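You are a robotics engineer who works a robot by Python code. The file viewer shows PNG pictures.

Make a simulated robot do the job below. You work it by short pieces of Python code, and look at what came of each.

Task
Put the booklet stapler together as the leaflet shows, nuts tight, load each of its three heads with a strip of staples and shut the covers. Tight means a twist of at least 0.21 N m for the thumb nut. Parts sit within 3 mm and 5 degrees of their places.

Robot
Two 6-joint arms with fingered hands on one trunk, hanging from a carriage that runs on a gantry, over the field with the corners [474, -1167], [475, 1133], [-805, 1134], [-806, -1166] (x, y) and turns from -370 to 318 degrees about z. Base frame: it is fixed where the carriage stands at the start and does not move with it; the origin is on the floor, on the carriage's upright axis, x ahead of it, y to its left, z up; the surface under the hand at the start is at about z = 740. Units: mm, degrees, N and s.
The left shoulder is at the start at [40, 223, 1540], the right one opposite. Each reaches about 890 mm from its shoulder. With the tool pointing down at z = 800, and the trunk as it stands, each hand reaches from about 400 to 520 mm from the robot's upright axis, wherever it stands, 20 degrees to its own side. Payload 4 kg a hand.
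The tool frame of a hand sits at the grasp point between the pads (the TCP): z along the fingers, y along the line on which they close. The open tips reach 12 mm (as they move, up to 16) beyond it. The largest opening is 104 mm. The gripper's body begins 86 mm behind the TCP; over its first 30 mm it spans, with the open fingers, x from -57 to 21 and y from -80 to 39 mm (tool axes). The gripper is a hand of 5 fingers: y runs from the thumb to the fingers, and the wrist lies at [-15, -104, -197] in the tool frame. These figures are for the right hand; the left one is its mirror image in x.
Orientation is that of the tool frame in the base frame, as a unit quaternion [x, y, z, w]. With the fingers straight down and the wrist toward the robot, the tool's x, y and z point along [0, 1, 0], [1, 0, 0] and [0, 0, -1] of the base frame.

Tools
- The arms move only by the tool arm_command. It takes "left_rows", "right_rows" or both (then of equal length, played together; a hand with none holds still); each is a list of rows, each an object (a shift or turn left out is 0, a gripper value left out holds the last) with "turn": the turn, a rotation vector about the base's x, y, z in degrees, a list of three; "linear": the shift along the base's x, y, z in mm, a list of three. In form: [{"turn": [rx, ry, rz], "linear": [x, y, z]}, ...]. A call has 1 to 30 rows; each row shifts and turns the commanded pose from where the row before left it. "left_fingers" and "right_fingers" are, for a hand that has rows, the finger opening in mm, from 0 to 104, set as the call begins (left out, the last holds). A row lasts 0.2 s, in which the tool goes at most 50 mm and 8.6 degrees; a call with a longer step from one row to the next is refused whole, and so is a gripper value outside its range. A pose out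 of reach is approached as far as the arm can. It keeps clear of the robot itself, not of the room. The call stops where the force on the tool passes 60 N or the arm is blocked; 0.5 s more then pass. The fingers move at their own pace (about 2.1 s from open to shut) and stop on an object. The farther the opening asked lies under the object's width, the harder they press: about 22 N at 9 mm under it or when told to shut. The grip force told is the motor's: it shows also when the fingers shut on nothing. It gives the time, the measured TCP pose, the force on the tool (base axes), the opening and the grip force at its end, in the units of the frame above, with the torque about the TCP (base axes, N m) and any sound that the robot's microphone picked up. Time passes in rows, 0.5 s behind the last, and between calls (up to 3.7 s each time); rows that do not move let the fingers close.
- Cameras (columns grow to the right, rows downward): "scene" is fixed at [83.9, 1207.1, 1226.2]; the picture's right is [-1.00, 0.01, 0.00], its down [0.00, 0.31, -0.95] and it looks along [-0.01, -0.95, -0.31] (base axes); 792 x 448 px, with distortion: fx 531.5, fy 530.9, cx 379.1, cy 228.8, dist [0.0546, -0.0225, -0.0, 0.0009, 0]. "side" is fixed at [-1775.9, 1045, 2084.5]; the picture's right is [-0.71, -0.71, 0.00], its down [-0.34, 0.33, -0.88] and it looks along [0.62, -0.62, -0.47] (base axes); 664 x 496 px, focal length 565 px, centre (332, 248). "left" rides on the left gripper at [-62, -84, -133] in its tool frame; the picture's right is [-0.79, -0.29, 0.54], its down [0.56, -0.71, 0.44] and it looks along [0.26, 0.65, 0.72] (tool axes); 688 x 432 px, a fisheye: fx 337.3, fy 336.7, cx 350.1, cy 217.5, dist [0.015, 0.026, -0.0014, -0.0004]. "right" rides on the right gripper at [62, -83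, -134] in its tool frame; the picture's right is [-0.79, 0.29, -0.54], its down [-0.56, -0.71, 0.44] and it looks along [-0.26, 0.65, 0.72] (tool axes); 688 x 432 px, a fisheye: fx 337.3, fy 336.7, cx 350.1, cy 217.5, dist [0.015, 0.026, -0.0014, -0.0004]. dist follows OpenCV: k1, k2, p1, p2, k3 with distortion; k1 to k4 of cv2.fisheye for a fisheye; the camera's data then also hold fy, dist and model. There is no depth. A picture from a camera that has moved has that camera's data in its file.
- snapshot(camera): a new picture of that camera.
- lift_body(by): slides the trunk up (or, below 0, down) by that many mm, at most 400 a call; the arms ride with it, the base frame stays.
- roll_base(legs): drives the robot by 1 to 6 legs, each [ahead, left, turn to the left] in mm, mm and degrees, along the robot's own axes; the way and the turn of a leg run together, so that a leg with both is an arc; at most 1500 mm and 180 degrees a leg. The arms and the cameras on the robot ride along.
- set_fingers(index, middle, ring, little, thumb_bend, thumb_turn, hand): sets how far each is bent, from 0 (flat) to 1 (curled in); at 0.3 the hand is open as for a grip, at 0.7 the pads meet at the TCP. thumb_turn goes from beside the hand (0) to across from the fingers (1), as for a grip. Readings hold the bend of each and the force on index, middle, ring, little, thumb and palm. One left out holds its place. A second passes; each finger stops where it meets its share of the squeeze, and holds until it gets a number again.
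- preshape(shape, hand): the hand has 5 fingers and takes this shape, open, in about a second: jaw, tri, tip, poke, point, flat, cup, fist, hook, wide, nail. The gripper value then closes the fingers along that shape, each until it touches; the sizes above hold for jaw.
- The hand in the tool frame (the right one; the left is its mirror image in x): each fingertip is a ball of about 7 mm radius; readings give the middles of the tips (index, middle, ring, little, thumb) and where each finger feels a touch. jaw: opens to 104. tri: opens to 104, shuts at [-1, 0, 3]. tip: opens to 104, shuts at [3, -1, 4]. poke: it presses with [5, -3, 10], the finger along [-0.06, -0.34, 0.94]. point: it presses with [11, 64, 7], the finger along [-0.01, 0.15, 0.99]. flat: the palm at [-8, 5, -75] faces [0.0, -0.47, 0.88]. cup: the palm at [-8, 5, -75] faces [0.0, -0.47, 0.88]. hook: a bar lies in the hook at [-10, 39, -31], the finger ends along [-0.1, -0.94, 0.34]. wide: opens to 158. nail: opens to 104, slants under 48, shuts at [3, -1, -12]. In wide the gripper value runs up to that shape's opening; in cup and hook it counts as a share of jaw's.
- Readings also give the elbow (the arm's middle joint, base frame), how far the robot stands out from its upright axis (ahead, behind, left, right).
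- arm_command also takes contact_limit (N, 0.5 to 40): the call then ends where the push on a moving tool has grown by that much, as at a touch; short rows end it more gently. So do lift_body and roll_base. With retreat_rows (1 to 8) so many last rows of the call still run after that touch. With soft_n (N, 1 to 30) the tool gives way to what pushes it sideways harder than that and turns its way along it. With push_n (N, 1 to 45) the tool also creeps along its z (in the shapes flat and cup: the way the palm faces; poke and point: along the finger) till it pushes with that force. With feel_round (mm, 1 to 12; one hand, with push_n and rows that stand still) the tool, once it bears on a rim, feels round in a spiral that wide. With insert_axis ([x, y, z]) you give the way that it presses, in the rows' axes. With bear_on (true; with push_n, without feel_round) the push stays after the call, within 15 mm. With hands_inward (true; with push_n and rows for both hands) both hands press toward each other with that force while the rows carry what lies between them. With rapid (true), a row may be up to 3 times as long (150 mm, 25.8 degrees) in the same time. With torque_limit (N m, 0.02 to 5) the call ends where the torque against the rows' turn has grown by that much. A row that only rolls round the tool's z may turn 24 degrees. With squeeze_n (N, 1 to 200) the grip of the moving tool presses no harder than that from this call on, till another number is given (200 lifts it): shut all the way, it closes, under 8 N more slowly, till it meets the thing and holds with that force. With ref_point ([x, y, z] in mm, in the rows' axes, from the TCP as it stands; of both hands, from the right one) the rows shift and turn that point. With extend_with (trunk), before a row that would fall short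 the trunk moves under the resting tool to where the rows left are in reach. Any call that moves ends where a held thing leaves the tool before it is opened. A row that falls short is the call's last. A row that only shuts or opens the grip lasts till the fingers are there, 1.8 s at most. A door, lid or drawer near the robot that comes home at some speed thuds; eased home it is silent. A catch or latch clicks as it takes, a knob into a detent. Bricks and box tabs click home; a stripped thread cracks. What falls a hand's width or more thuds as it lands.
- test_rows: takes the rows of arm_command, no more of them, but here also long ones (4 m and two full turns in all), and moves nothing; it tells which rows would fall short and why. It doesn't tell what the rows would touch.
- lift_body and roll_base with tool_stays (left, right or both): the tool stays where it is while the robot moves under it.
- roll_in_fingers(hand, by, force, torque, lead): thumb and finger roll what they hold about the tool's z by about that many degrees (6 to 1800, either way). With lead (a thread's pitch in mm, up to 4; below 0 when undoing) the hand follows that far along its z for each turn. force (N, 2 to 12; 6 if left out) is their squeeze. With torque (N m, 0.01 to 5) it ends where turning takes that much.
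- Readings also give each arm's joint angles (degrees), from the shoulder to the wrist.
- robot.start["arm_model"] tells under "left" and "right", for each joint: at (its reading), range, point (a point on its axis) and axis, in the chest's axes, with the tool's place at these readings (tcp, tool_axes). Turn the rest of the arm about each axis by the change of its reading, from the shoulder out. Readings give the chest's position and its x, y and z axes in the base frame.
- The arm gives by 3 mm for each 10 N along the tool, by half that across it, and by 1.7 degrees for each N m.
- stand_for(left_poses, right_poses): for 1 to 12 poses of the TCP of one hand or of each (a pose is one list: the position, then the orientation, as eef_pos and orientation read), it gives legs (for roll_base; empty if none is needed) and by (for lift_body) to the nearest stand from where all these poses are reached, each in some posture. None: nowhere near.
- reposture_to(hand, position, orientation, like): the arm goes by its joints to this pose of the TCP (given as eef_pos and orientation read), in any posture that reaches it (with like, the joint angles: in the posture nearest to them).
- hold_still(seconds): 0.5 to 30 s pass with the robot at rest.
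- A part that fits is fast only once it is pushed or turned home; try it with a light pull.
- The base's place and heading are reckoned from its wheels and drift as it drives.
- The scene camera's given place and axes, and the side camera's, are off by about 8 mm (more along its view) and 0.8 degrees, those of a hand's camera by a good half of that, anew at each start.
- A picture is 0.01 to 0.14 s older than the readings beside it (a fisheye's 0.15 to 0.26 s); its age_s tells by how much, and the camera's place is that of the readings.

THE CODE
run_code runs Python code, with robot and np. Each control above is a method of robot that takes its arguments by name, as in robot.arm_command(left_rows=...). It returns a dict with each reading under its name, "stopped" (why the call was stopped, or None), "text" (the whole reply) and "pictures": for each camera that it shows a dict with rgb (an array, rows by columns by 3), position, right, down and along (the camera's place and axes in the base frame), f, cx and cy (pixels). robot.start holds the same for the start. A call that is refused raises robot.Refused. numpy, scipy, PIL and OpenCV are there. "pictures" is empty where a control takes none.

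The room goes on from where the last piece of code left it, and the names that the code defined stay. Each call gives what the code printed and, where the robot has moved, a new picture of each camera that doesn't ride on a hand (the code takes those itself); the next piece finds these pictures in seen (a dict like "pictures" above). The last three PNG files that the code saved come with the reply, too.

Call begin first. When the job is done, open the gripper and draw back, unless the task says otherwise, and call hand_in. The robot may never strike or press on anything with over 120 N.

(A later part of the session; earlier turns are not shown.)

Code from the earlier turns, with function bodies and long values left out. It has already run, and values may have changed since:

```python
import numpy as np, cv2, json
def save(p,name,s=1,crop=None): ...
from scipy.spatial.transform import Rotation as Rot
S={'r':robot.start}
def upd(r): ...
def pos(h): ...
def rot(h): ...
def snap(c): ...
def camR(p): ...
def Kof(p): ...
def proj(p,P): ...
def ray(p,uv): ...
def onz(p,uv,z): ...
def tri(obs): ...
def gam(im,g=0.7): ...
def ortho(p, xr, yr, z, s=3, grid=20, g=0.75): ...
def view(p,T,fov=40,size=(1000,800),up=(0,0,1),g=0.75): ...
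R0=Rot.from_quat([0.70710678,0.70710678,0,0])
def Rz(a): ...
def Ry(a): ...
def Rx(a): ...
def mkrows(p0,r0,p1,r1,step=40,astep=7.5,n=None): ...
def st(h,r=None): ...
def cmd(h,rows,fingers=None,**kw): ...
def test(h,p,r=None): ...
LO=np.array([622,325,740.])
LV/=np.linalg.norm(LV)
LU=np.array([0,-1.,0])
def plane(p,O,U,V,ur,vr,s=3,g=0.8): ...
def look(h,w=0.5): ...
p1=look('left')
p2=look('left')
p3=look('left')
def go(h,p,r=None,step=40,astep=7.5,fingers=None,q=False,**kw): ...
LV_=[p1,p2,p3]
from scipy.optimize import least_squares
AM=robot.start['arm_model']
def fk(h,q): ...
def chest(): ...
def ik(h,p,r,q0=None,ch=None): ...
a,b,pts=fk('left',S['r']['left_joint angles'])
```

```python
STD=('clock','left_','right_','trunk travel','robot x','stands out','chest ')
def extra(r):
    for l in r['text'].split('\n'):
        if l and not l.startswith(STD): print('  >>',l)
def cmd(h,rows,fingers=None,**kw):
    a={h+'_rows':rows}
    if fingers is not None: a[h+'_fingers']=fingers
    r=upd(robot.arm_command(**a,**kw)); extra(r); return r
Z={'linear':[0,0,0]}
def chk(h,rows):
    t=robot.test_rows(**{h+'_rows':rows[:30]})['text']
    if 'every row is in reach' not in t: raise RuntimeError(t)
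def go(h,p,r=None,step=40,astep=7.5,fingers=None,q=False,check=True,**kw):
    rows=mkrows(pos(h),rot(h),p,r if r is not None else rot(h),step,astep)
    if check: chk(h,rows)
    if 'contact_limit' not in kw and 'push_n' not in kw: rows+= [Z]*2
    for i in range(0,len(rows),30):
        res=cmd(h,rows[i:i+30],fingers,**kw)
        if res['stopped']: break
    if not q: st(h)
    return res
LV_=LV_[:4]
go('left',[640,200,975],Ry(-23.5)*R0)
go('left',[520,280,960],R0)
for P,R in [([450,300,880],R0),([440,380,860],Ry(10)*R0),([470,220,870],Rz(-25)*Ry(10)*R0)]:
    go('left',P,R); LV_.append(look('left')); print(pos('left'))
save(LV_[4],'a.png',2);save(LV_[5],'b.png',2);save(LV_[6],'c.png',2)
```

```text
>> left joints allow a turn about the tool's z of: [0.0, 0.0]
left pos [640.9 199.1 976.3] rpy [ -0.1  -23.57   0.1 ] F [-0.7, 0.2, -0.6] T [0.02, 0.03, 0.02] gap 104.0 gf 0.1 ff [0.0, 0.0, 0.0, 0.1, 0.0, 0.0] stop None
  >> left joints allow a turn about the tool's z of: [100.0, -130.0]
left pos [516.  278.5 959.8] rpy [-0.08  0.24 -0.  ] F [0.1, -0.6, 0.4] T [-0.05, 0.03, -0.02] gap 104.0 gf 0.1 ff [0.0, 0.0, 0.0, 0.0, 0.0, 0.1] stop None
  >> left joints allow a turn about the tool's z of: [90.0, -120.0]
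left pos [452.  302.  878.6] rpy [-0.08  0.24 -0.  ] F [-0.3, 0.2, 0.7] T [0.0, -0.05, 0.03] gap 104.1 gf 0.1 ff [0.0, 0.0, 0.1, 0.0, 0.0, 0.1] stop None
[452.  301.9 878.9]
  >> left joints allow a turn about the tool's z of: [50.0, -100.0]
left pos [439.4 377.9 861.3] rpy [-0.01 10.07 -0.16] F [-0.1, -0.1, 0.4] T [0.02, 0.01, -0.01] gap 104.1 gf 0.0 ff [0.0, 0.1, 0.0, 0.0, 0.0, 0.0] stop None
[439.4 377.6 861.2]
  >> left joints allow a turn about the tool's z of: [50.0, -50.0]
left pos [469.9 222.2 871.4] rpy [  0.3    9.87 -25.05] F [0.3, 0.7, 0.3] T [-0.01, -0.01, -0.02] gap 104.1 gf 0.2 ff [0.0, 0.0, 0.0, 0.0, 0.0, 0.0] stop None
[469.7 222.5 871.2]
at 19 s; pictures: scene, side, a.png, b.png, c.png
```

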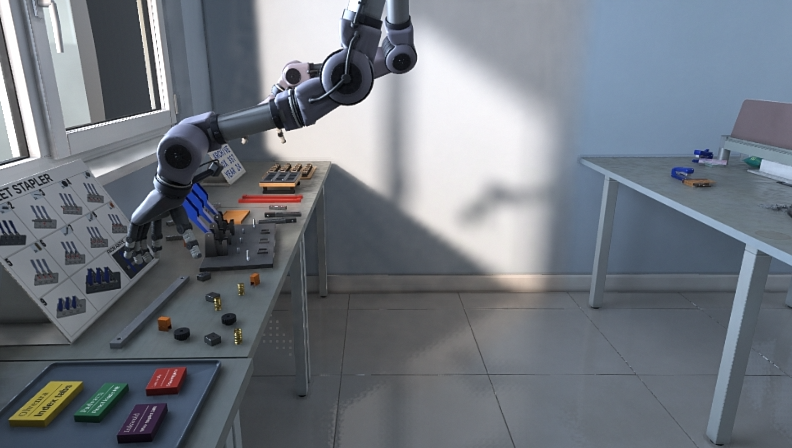

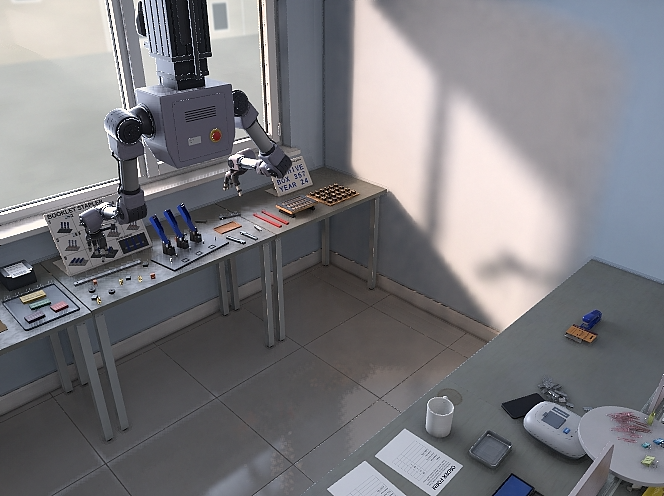

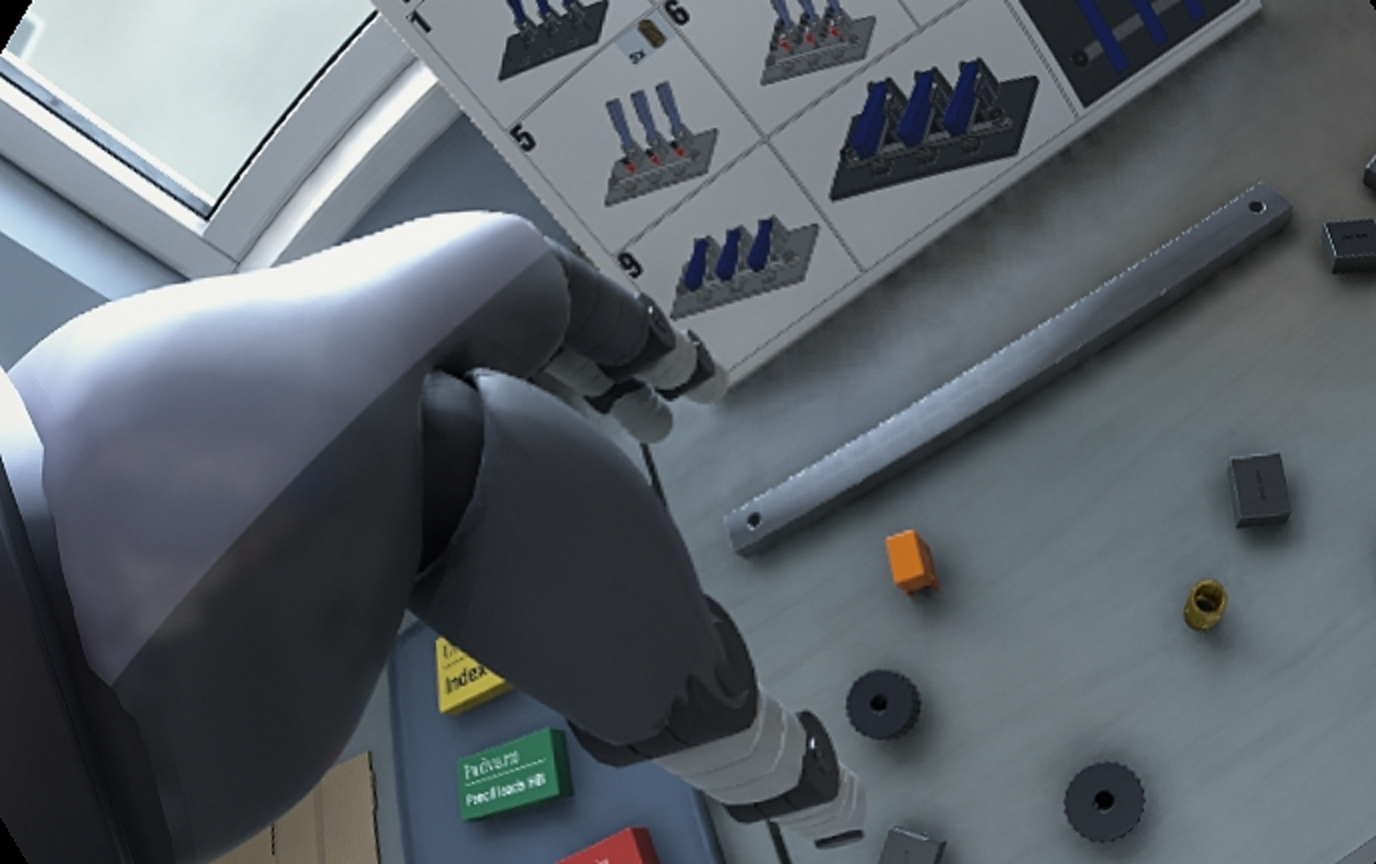

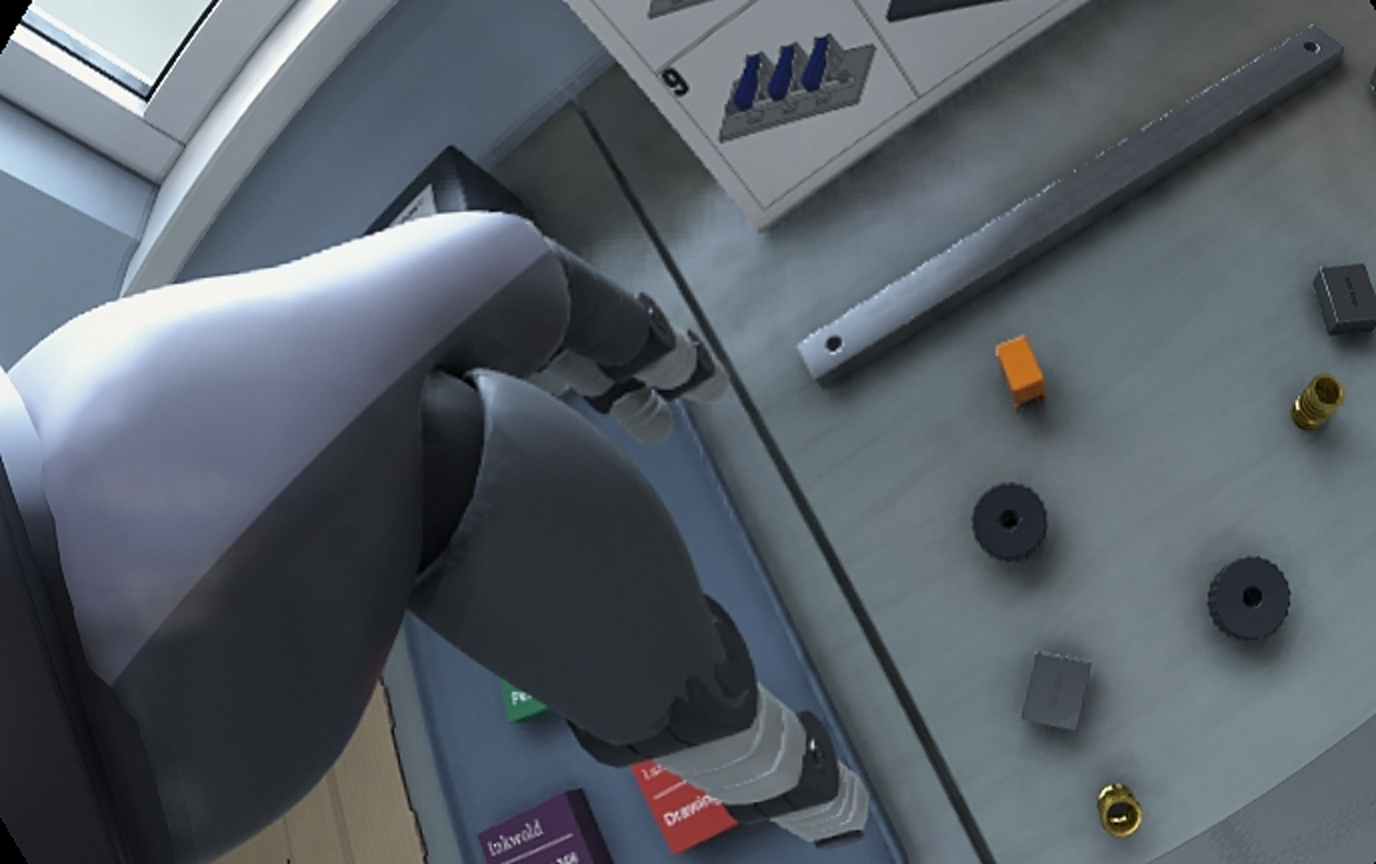

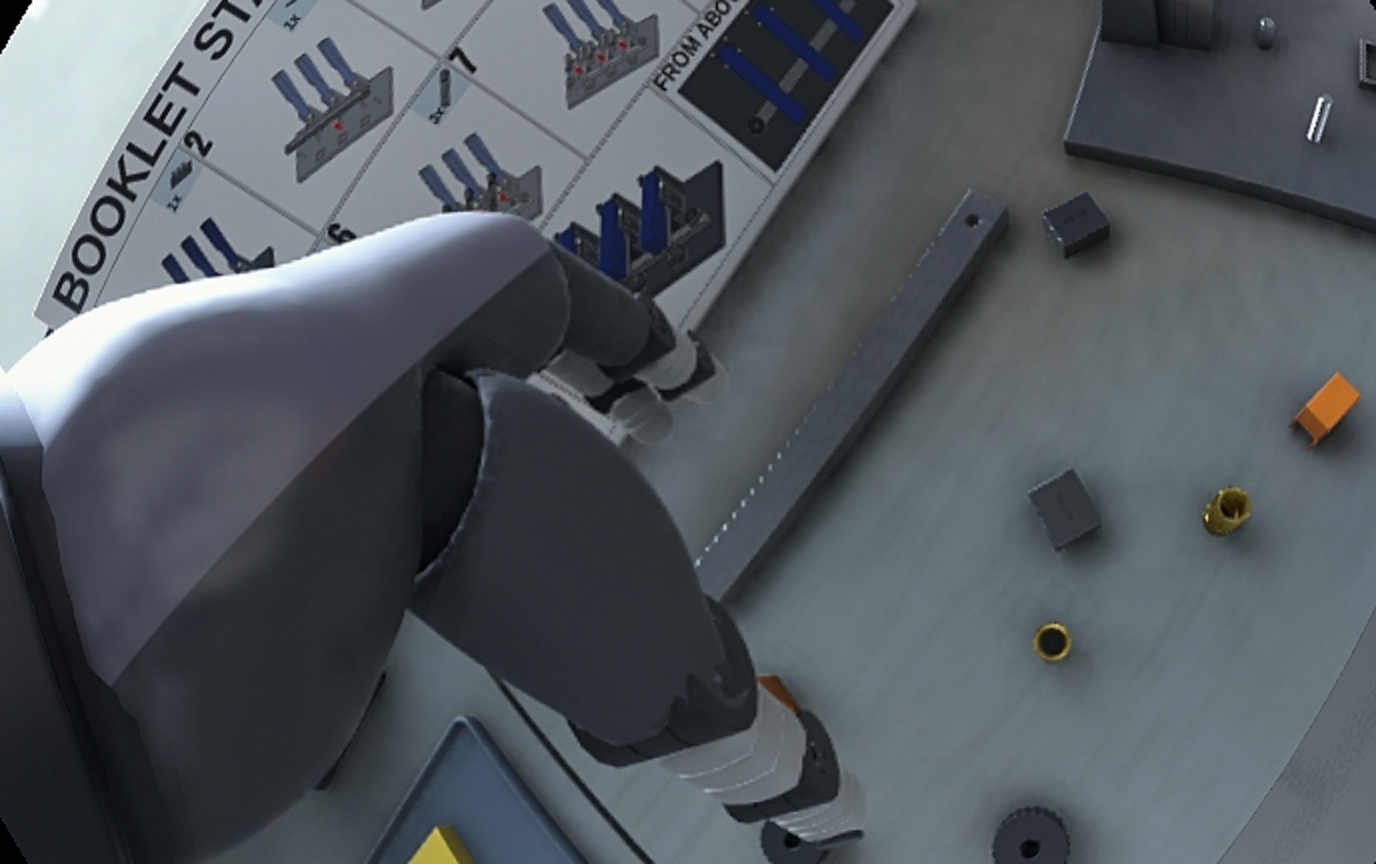

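```python
STD=STD+('left joints allow','right joints allow')
for P,R in [([450,120,900],Rz(-30)*Ry(5)*R0),([460,250,900],Rz(-50)*Ry(5)*R0),([480,330,900],Rz(-10)*Rx(-15)*R0),([480,400,900],Rz(20)*R0),([500,420,880],Rz(35)*Ry(10)*R0),([450,330,840],Rz(10)*Rx(15)*R0),([450,330,950],Rz(0)*Ry(15)*R0)]:
    try:
        go('left',P,R); LV_.append(look('left'))
    except RuntimeError as e: print(P,str(e)[:200])
print(len(LV_))
def sheet(ims,cols=2,s=1):
    ims=[i['rgb'] if isinstance(i,dict) else i for i in ims]
    while len(ims)%cols: ims.append(np.zeros_like(ims[0]))
    return np.vstack([np.hstack(ims[i:i+cols]) for i in range(0,len(ims),cols)])
save(gam(sheet(LV_[7:],2)),'a.png')
```

```text
[450, 120, 900] left hand would fall short: row 3 (row 3: the arm would meet the robot's body; short by 19.0 mm and 1.0 degrees; another posture of the arm reaches the last pose; with extend_with the robot looks for 
left pos [460.5 249.8 898.8] rpy [ -0.09   4.79 -50.09] F [0.0, 0.6, -0.9] T [0.0, 0.01, -0.01] gap 104.1 gf 0.1 ff [0.1, 0.0, 0.1, 0.0, 0.0, 0.0] stop None
left pos [480.5 331.  900.5] rpy [-15.26   0.05 -10.  ] F [-0.7, 0.6, -0.2] T [0.01, -0.04, 0.0] gap 104.1 gf 0.1 ff [0.0, 0.0, 0.1, 0.0, 0.1, 0.1] stop None
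left pos [479.7 398.  900. ] rpy [ 0.13 -0.19 20.11] F [-0.2, -0.3, 0.8] T [0.01, -0.05, -0.05] gap 104.1 gf 0.1 ff [0.0, 0.0, 0.0, 0.0, 0.0, 0.0] stop None
left pos [500.2 420.5 879. ] rpy [-0.03 10.21 34.86] F [0.1, 0.1, 0.4] T [-0.01, 0.0, -0.02] gap 104.1 gf 0.3 ff [0.0, 0.1, 0.1, 0.0, 0.1, 0.0] stop None
left pos [449.9 331.1 840.3] rpy [15.09 -0.14 10.3 ] F [0.4, -0.5, 0.3] T [-0.01, -0.02, -0.03] gap 104.1 gf 0.1 ff [0.1, 0.1, 0.1, 0.1, 0.0, 0.0] stop None
left pos [450.  329.6 950.6] rpy [ 0.14 15.11 -0.14] F [-0.2, 0.2, -0.7] T [0.03, 0.01, 0.01] gap 104.1 gf 0.1 ff [0.0, 0.0, 0.1, 0.1, 0.1, 0.0] stop None
13
at 31 s; pictures: scene, side, a.png
```

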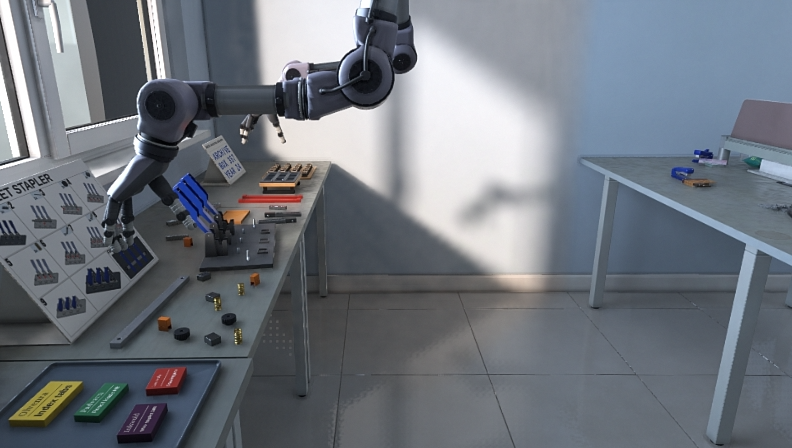

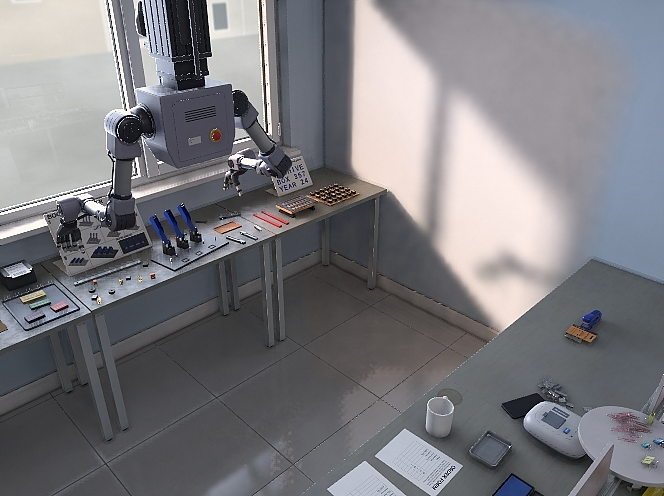

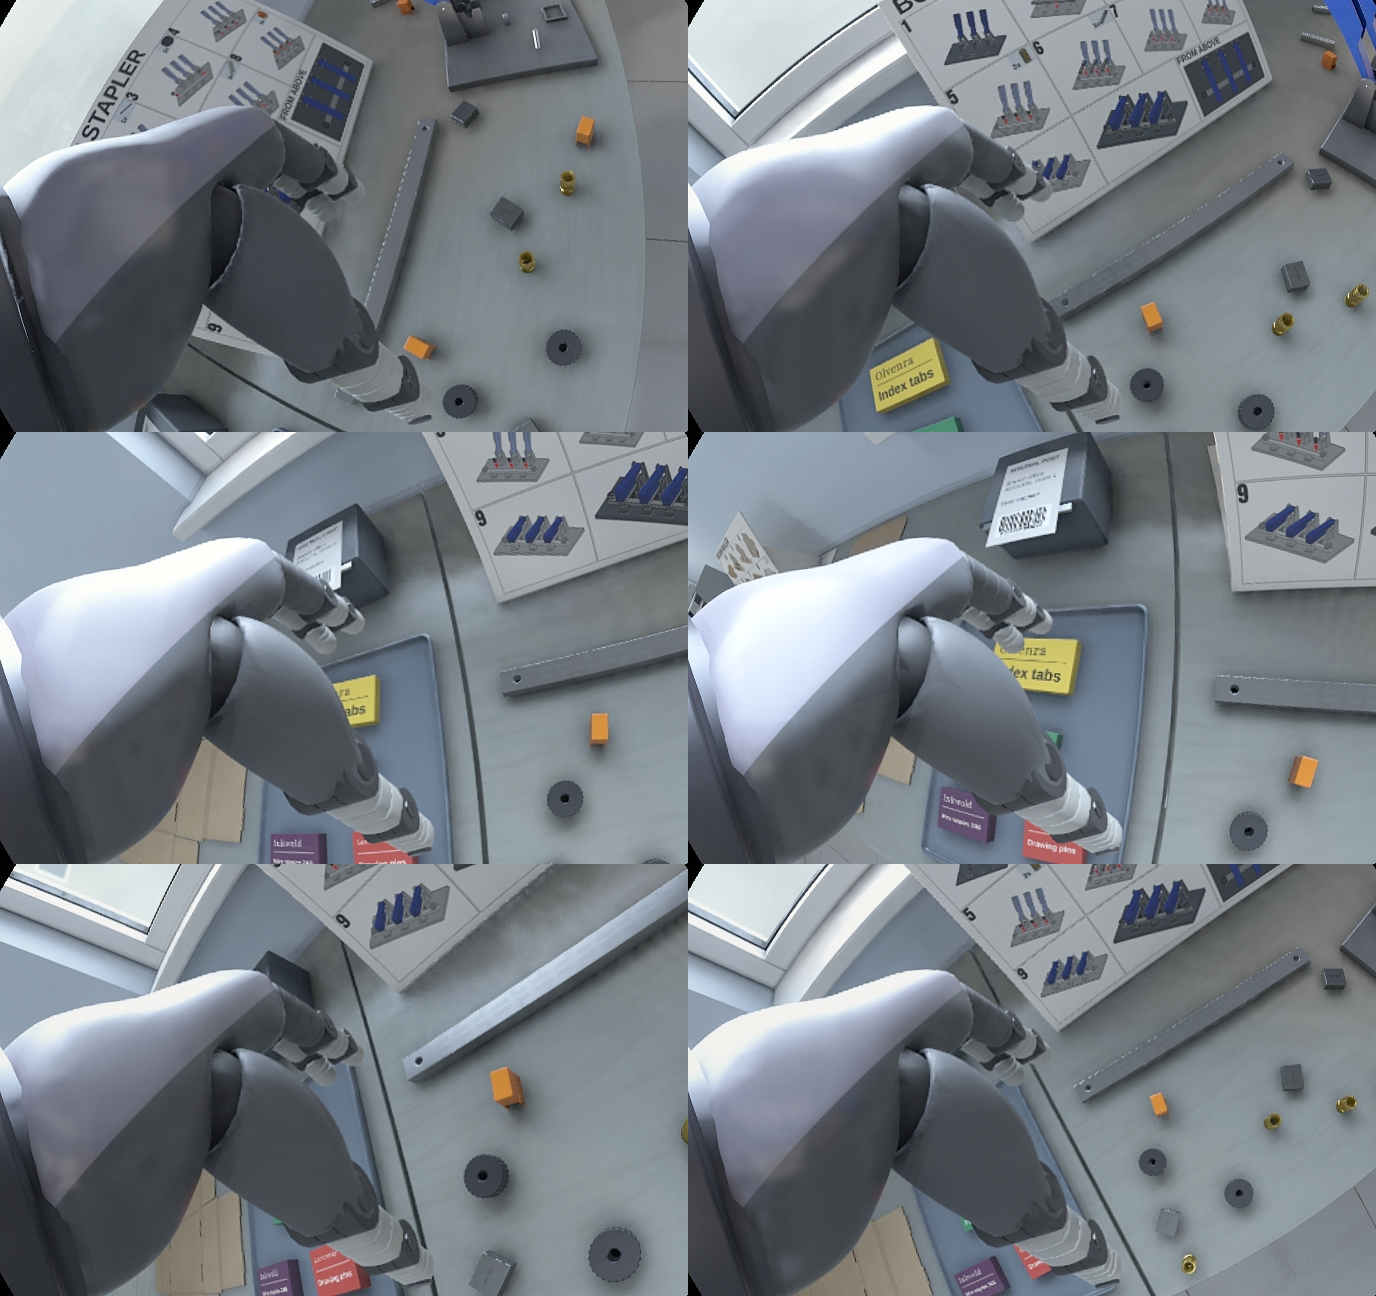

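```python
import time, scipy.sparse as sp
MASK={}
m=np.full((432,688),255,np.uint8)
cv2.fillPoly(m,[np.array([[0,160],[130,122],[240,97],[280,108],[372,168],[372,205],[342,228],[345,270],[385,320],[440,380],[440,432],[0,432]])],0)
MASK['left']=m
m=np.full((432,688),255,np.uint8)
cv2.fillPoly(m,[np.array([[688,185],[560,148],[470,117],[430,125],[340,188],[345,215],[368,240],[362,290],[330,340],[283,385],[285,432],[688,432]])],0)
MASK['right']=m
sift=cv2.SIFT_create(contrastThreshold=0.02)
def feats(p,O,U,V,ur,vr,s):
    W=int((ur[1]-ur[0])*s);H=int((vr[1]-vr[0])*s)
    A,B=np.meshgrid(ur[0]+(np.arange(W)+.5)/s,vr[1]-(np.arange(H)+.5)/s)
    uv=proj(p,np.array(O)+A.reshape(-1,1)*np.array(U)+B.reshape(-1,1)*np.array(V)).reshape(H,W,2).astype(np.float32)
    im=cv2.cvtColor(gam(cv2.remap(p['rgb'],uv[...,0],uv[...,1],cv2.INTER_CUBIC),.7),cv2.COLOR_RGB2GRAY)
    mk=cv2.erode(cv2.remap(MASK[p['hand']],uv[...,0],uv[...,1],cv2.INTER_NEAREST),np.ones((15,15),np.uint8))
    k,d=sift.detectAndCompute(im,mk)
    if not k: return np.zeros((0,3)),np.zeros((0,2)),np.zeros((0,128))
    xy=np.array([a.pt for a in k])-0.25
    P=np.array(O)+(ur[0]+(xy[:,:1]+.5)/s)*np.array(U)+(vr[1]-(xy[:,1:]+.5)/s)*np.array(V)
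    return P,proj(p,P),d
def tracks(views,planes,dmax=12,minlen=3):
    T=[]
    for pl_ in planes:
        F=[feats(p,*pl_) for p in views]
        par={}
        def find(a):
            while par.setdefault(a,a)!=a: a=par[a]
            return a
        for i in range(len(F)):
            for j in range(i+1,len(F)):
                if len(F[i][0])<2 or len(F[j][0])<2: continue
                D=np.linalg.norm(F[i][0][:,None]-F[j][0][None],axis=2)
                a,b=F[i][2],F[j][2]
                E=np.sqrt(np.maximum((a*a).sum(1)[:,None]+(b*b).sum(1)[None]-2*a@b.T,0));E[D>dmax]=1e4
                bi=E.argmin(1);bj=E.argmin(0)
                for u in range(len(bi)):
                    if bj[bi[u]]==u and E[u,bi[u]]<170: par[find((i,u))]=find((j,bi[u]))
        G={}
        for a in list(par): G.setdefault(find(a),[]).append(a)
        for g in G.values():
            if len(g)>=minlen and len(set(a[0] for a in g))==len(g):
                T.append([(i,F[i][1][u]) for i,u in g])
    return T
def nomcam(views):
    Rs=Rot.concatenate([Rot.from_quat(p['q']).inv()*Rot.from_matrix(camR(p)) for p in views]).mean()
    ts=np.mean([Rot.from_quat(p['q']).inv().apply(p['position']-p['tcp']) for p in views],0)
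    return ts,Rs
def fish(c,p):
    r=np.hypot(c[:,0],c[:,1]); th=np.arctan2(r,c[:,2]); k=p['dist']
    s=th*(1+k[0]*th**2+k[1]*th**4+k[2]*th**6+k[3]*th**8)/np.maximum(r,1e-9)
    return np.stack([p['f']*c[:,0]*s+p['cx'],p['fy']*c[:,1]*s+p['cy']],1)
def BA(views,T,sp_=0.5,sr=0.1):
    t0,r0=nomcam(views)
    X0=[];TT=[]
    for t in T:
        X,e=tri([(views[i],uv) for i,uv in t])
        if np.abs(e).max()<8: X0.append(X);TT.append(t)
    vi=np.array([i for t in TT for i,uv in t]);pi=np.array([k for k,t in enumerate(TT) for _ in t]);UV=np.array([uv for t in TT for i,uv in t])
    n=len(views);TC=np.array([p['tcp'] for p in views]);Q=Rot.from_quat([p['q'] for p in views])
    def f(x):
        he=x[:6];dv=x[6:6+6*n].reshape(n,6);X=x[6+6*n:].reshape(-1,3)
        Qv=Rot.from_rotvec(dv[:,3:],degrees=True)*Q
        C=TC+dv[:,:3]+Qv.apply(t0+he[:3]);RC=Qv*Rot.from_rotvec(he[3:],degrees=True)*r0
        c=RC[vi].inv().apply(X[pi]-C[vi])
        e=(fish(c,views[0])-UV)/0.3
        e=e/((1+(e**2).sum(1)/4)**.25)[:,None]
        return np.r_[e.ravel(),(dv/np.array([sp_]*3+[sr]*3)).ravel(),he/np.array([5]*3+[.6]*3)]
    x=np.r_[np.zeros(6+6*n),np.ravel(X0)];m=len(vi)
    for it in range(25):
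        r=f(x);J=np.zeros((len(r),len(x)))
        for k in range(6+6*n):
            d=x.copy();d[k]+=1e-4;J[:,k]=(f(d)-r)/1e-4
        for k in range(3):
            d=x.copy();d[6+6*n+k::3]+=1e-4;dd=((f(d)-r)/1e-4)[:2*m]
            J[np.arange(2*m),6+6*n+3*np.repeat(pi,2)+k]=dd
        Js=sp.csr_matrix(J);Hh=(Js.T@Js).toarray()+1e-6*np.eye(len(x))
        dx=-np.linalg.solve(Hh,Js.T@r);x=x+dx*(0.6 if it<20 else 0.3)
    r=f(x)
    print('pts',len(TT),'obs',m,'median px',np.median(np.abs(r[:2*m]))*.3)
    print('he',x[:6],'sd',np.sqrt(np.diag(np.linalg.inv(Hh))[:6]));print(np.c_[x[6:6+6*n].reshape(n,6),np.bincount(vi,minlength=n)])
    return t0+x[:3],Rot.from_rotvec(x[3:6],degrees=True)*r0,x[6+6*n:].reshape(-1,3),x[6:6+6*n].reshape(n,6)
t=time.time()
TL=tracks(LV_,[(LO,LU,LV,(0,420),(0,310),2),([0,0,752],[0,-1,0],[1,0,0],(-600,100),(300,615),2)])
print(len(TL),time.time()-t)
tl,rl,XL,dvl=BA(LV_,TL);print(tl,time.time()-t)
```

```text
842 31.166036128997803
pts 819 obs 3031 median px 0.09723045991435583
he [ 9.82  5.68  4.31 -0.02 -0.06 -0.26] sd [0.48 0.4  0.8  0.07 0.06 0.08]
[[  0.23  -0.4   -0.07   0.05  -0.03   0.07 256.  ]
 [  0.63   1.31  -0.6   -0.05  -0.03   0.06 348.  ]
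 [  0.18  -0.26   0.29  -0.04  -0.03   0.06 297.  ]
 [ -0.46   0.02  -0.35   0.04   0.01  -0.07 347.  ]
 [ -0.76   0.17   0.09   0.05  -0.02  -0.08 284.  ]
 [  0.17   1.17  -0.27   0.01  -0.01   0.02 111.  ]
 [ -0.19  -0.43   0.41   0.1   -0.04  -0.01 212.  ]
 [  0.17   0.25   0.78  -0.04   0.02  -0.04 136.  ]
 [  0.43  -0.5   -0.3    0.02   0.14   0.07 323.  ]
 [ -0.09  -0.39   0.24  -0.15   0.09   0.09 235.  ]
 [  0.19   0.3   -0.21   0.04  -0.12   0.07 106.  ]
 [  0.13  -0.79   0.74  -0.08   0.02  -0.16 112.  ]
 [ -0.57  -0.38  -0.69   0.07  -0.03  -0.1  264.  ]]
[ -50.96  -78.05 -128.38] 59.31416988372803
at 31 s; pictures: none, as the robot has not moved
```

```python
HE={'left':(tl,rl)}
def cal(p):
    p=dict(p);t,r=HE[p['hand']];Q=Rot.from_quat(p['q'])
    p['position']=p['tcp']+Q.apply(t);M=(Q*r).as_matrix();p['right'],p['down'],p['along']=M.T
    return p
def drawtips(p,s=3,col=(0,255,0),im=None):
    if im is None: im=cv2.resize(gam(p['rgb']),None,fx=s,fy=s,interpolation=cv2.INTER_CUBIC)
    Q=Rot.from_quat(p['q'])
    for t in p['tips']:
        X=p['tcp']+Q.apply(t);uv=proj(p,X)[0];rr=7/np.linalg.norm(X-p['position'])*p['f']
        cv2.circle(im,(int((uv[0]+.5)*s),int((uv[1]+.5)*s)),int(rr*s),col,1)
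    return im
p=LV_[5];im=drawtips(cal(p));im=drawtips(p,col=(255,0,0),im=im)
save(im[400:,700:1600],'a.png')
save(ortho(cal(LV_[12]),(300,600),(0,380),752,3.5,20),'b.png')
zs=XL[XL[:,0]<600];print(np.histogram(zs[:,2],bins=np.arange(730,780,2)))
```

```text
(array([0, 2, 2, 1, 2, 4, 5, 4, 2, 5, 4, 6, 2, 3, 2, 4, 2, 2, 1, 0, 0, 0, 0, 0]), array([730, 732, 734, 736, 738, 740, 742, 744, 746, 748, 750, 752, 754, 756, 758, 760, 762, 764, 766, 768, 770, 772, 774, 776, 778]))
at 31 s; pictures: a.png, b.png
```

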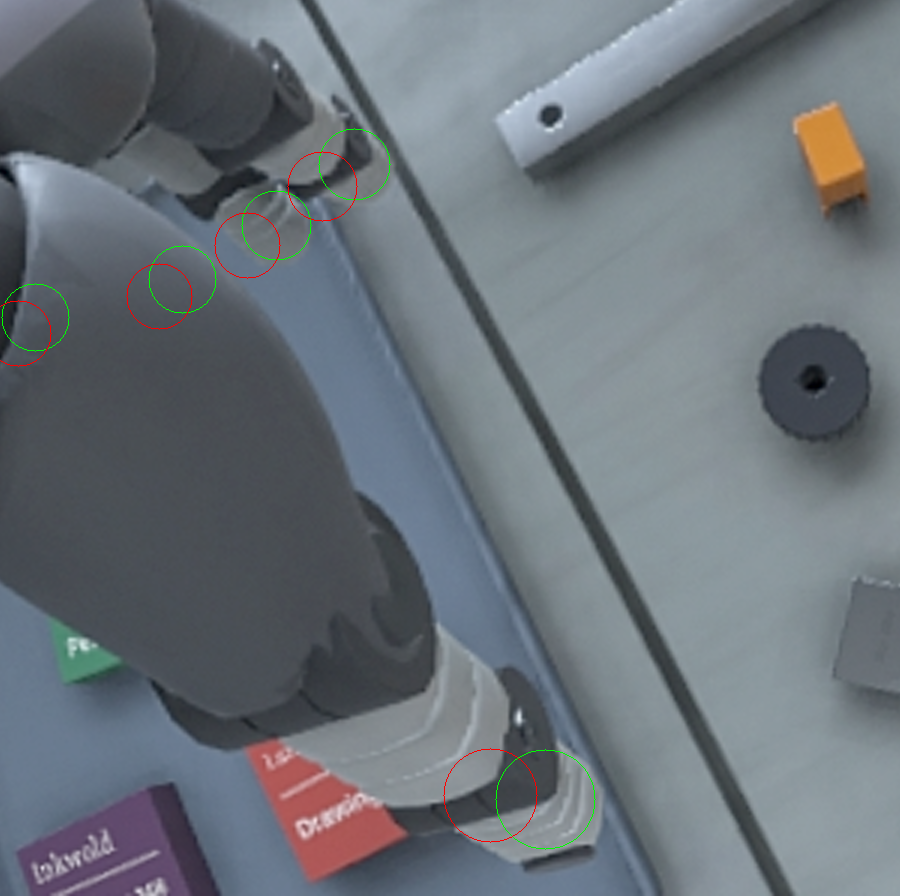

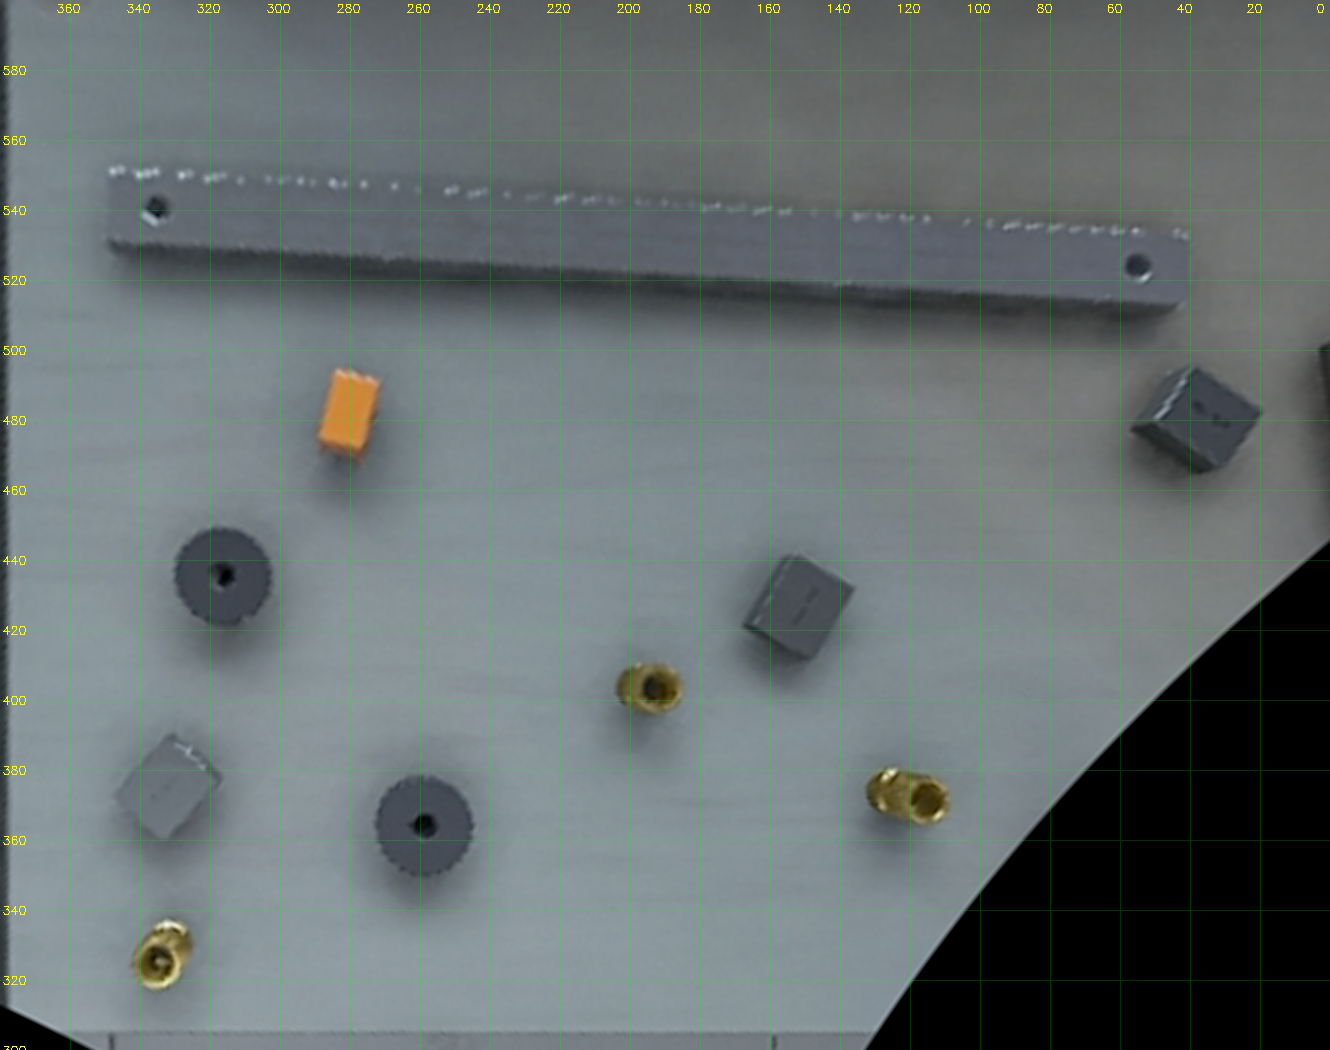

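```python
RV=[look('right')]
for P,R in [([420,-330,920],Ry(5)*R0),([420,-230,900],Rz(20)*Ry(5)*R0),([420,-300,900],Rz(50)*R0),([450,-420,880],Rz(60)*R0),([500,-500,900],Rz(20)*Rx(12)*R0),([480,-600,900],Rz(0)*R0),([400,-600,880],Rz(-15)*Ry(10)*R0),([420,-640,950],Rz(-40)*R0),([420,-500,950],Rz(-20)*Rx(-15)*R0)]:
    try:
        go('right',P,R); RV.append(look('right'))
    except RuntimeError as e: print(P,str(e)[:200])
print(len(RV))
save(gam(sheet(RV[1:5],2)),'a.png');save(gam(sheet(RV[5:],2)),'b.png')
```

```text
right pos [ 420.7 -329.7  919.3] rpy [0.08 4.78 0.08] F [-1.1, 0.9, 0.3] T [0.0, -0.02, 0.01] gap 103.5 gf 0.0 ff [0.1, 0.0, 0.0, 0.0, 0.0, 0.0] stop None
right pos [ 418.6 -229.9  901.4] rpy [-0.41  5.18 19.96] F [0.2, 0.1, 0.7] T [-0.01, 0.05, 0.03] gap 103.5 gf 0.0 ff [0.0, 0.0, 0.1, 0.0, 0.0, 0.0] stop None
right pos [ 422.  -301.2  900.6] rpy [ 0.07  0.15 50.01] F [-0.2, 0.3, 1.7] T [0.01, 0.04, -0.02] gap 103.5 gf 0.0 ff [0.0, 0.1, 0.0, 0.0, 0.1, 0.0] stop None
right pos [ 448.7 -420.   880.1] rpy [ 0.06 -0.22 59.87] F [-0.2, 0.1, 0.3] T [0.01, 0.03, -0.03] gap 103.5 gf 0.0 ff [0.0, 0.0, 0.0, 0.0, 0.0, 0.0] stop None
[500, -500, 900] right hand would fall short: row 2, 3, 4, 5, 6 (row 2: the arm is stretched; short by 18.0 mm and 7.0 degrees; the last pose is in reach with the trunk moved by -150.0 mm; with extend_with the robot l
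[480, -600, 900] right hand would fall short: row 5, 7, 8 (row 5: the arm is stretched; short by 25.0 mm and 7.0 degrees; the last pose is in reach with the trunk moved by -100.0 mm; with extend_with the robot looks f
right pos [ 398.9 -599.3  877.7] rpy [  0.13  10.16 -15.08] F [0.4, -0.1, 0.2] T [-0.01, -0.01, -0.02] gap 103.5 gf 0.1 ff [0.1, 0.1, 0.0, 0.0, 0.1, 0.0] stop None
right pos [ 421.5 -639.8  950.7] rpy [  0.     0.   -39.95] F [-0.4, -0.1, -0.3] T [0.0, 0.01, 0.0] gap 103.5 gf 0.0 ff [0.0, 0.0, 0.1, 0.0, 0.0, 0.0] stop None
right pos [ 421.1 -499.1  951.6] rpy [-15.05  -0.31 -20.34] F [0.7, -0.5, 0.7] T [0.02, 0.01, -0.02] gap 103.5 gf 0.1 ff [0.0, 0.0, 0.0, 0.0, 0.0, 0.1] stop None
8
at 47 s; pictures: scene, side, a.png, b.png
```

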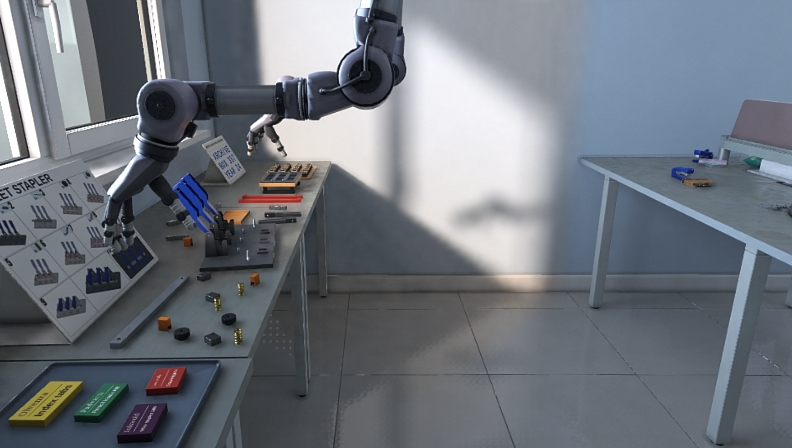

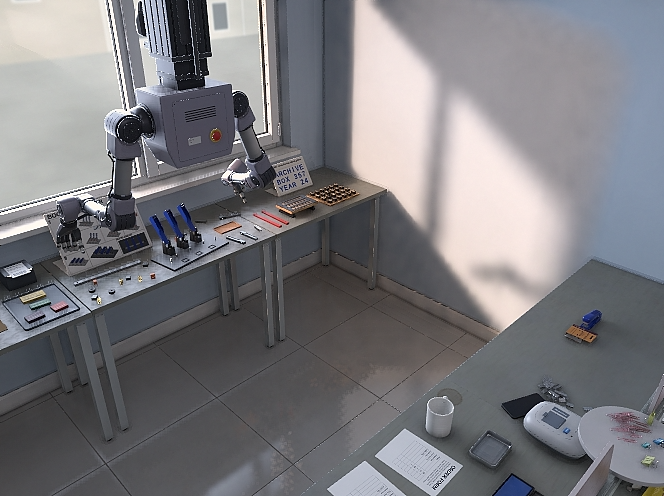

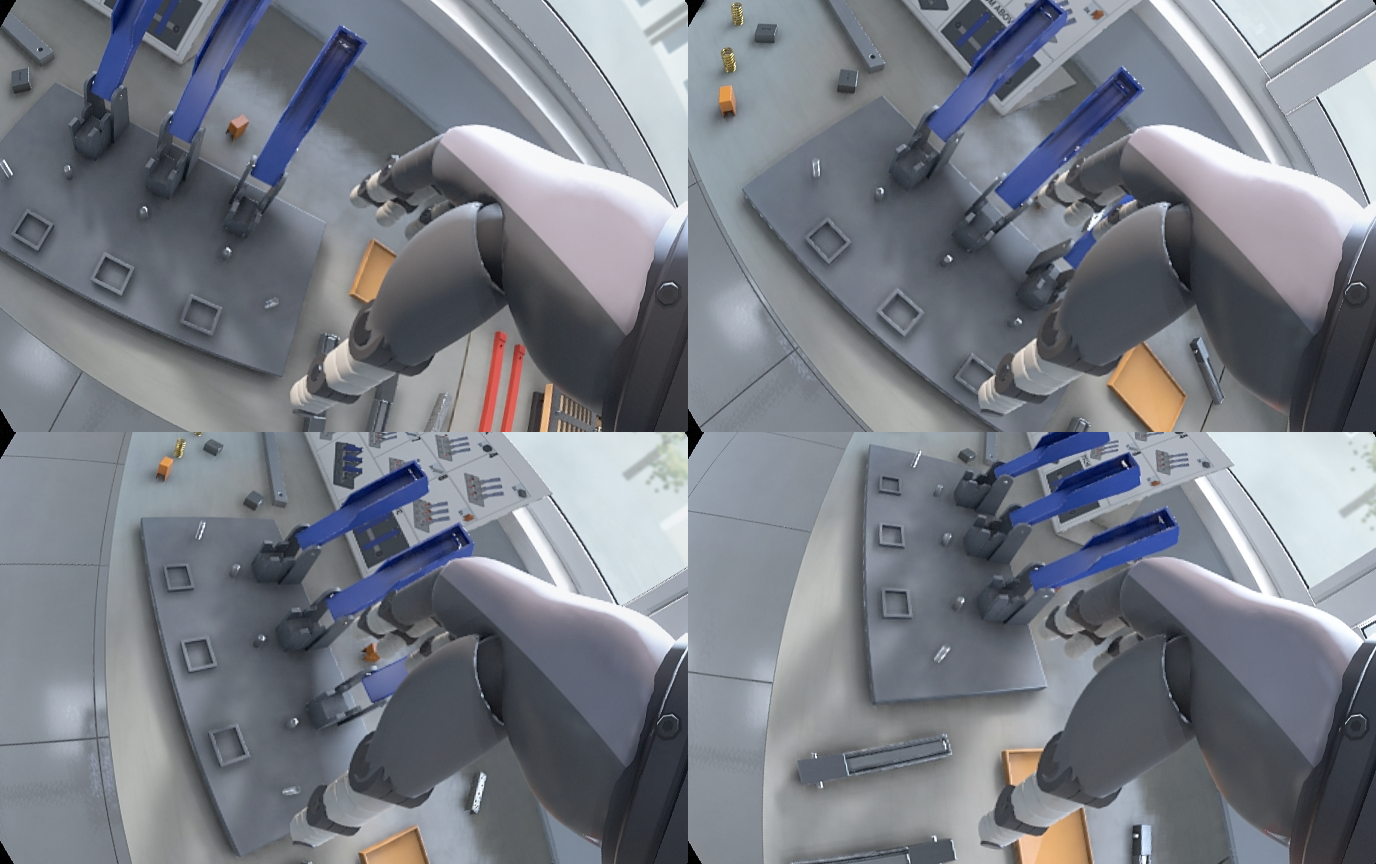

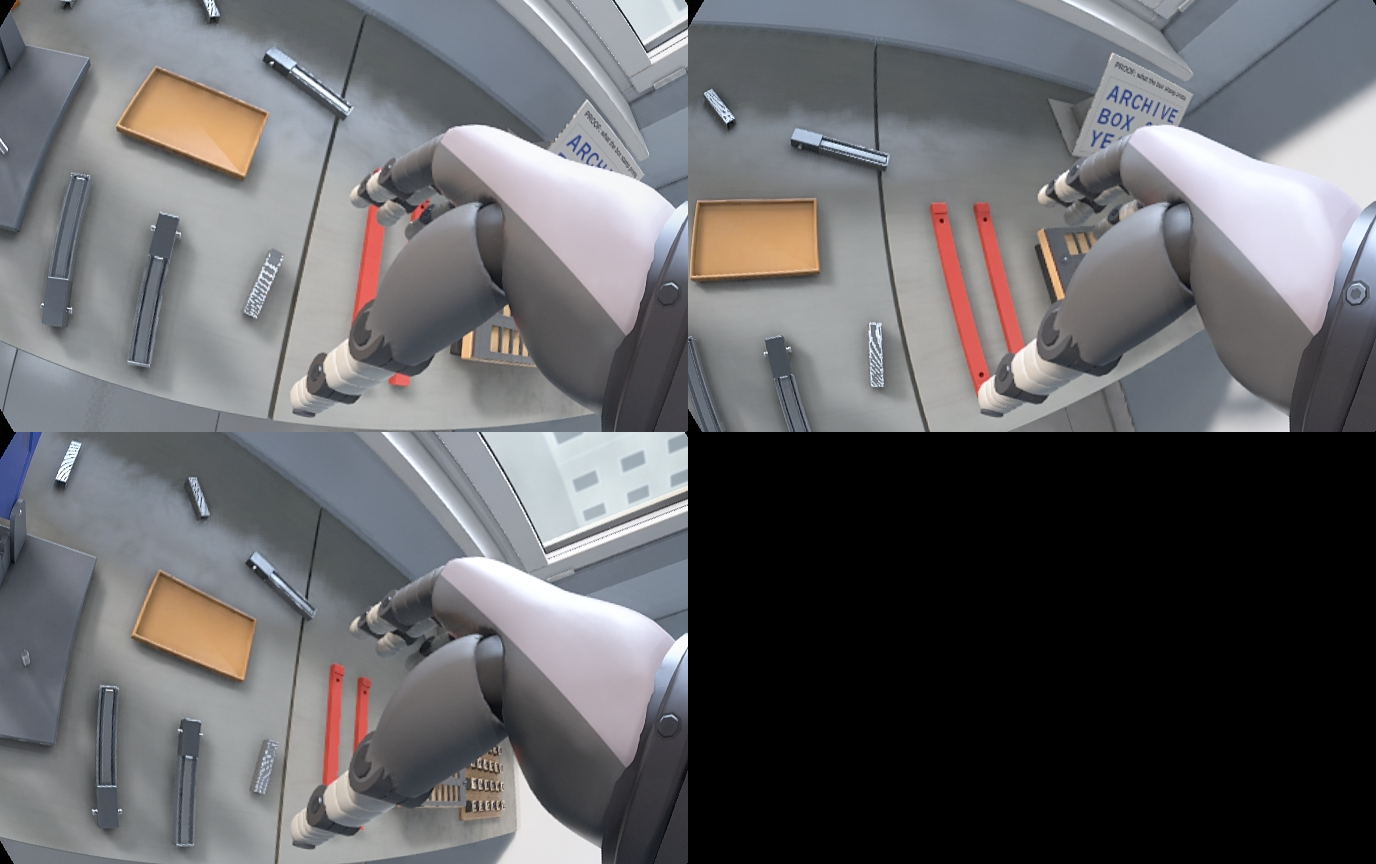

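```python
TR=tracks(RV,[(LO,LU,LV,(0,420),(0,310),1.5),([0,0,752],[0,-1,0],[1,0,0],(-200,900),(280,760),2)],dmax=20,minlen=2)
print(len(TR))
tr,rr,XR,dvr=BA(RV,TR);print(tr)
HE['right']=(tr,rr)
p=RV[5];im=drawtips(cal(p));im=drawtips(p,col=(255,0,0),im=im)
save(im[400:,700:1600],'a.png')
```

```text
511
pts 483 obs 1043 median px 0.19628309216521486
he [-1.42 -5.04 -7.53 -0.91  0.02  0.46] sd [0.51 0.63 1.96 0.11 0.08 0.11]
[[ -1.16  -0.45   1.14   0.11   0.    -0.07 215.  ]
 [  0.61  -0.38   1.44   0.05  -0.17   0.11 138.  ]
 [  0.11  -0.36  -0.48  -0.11  -0.15   0.12  94.  ]
 [  0.34   0.21  -0.55   0.23   0.22   0.21 204.  ]
 [ -0.15   0.21  -0.64  -0.15   0.01   0.14 134.  ]
 [  0.5    0.6   -1.15   0.16   0.06  -0.02  97.  ]
 [  0.65   0.12   0.6   -0.2    0.16  -0.04  53.  ]
 [ -0.88   0.07  -0.36  -0.15  -0.04  -0.44 108.  ]]
[  60.13  -88.72 -141.38]
at 47 s; pictures: a.png
```

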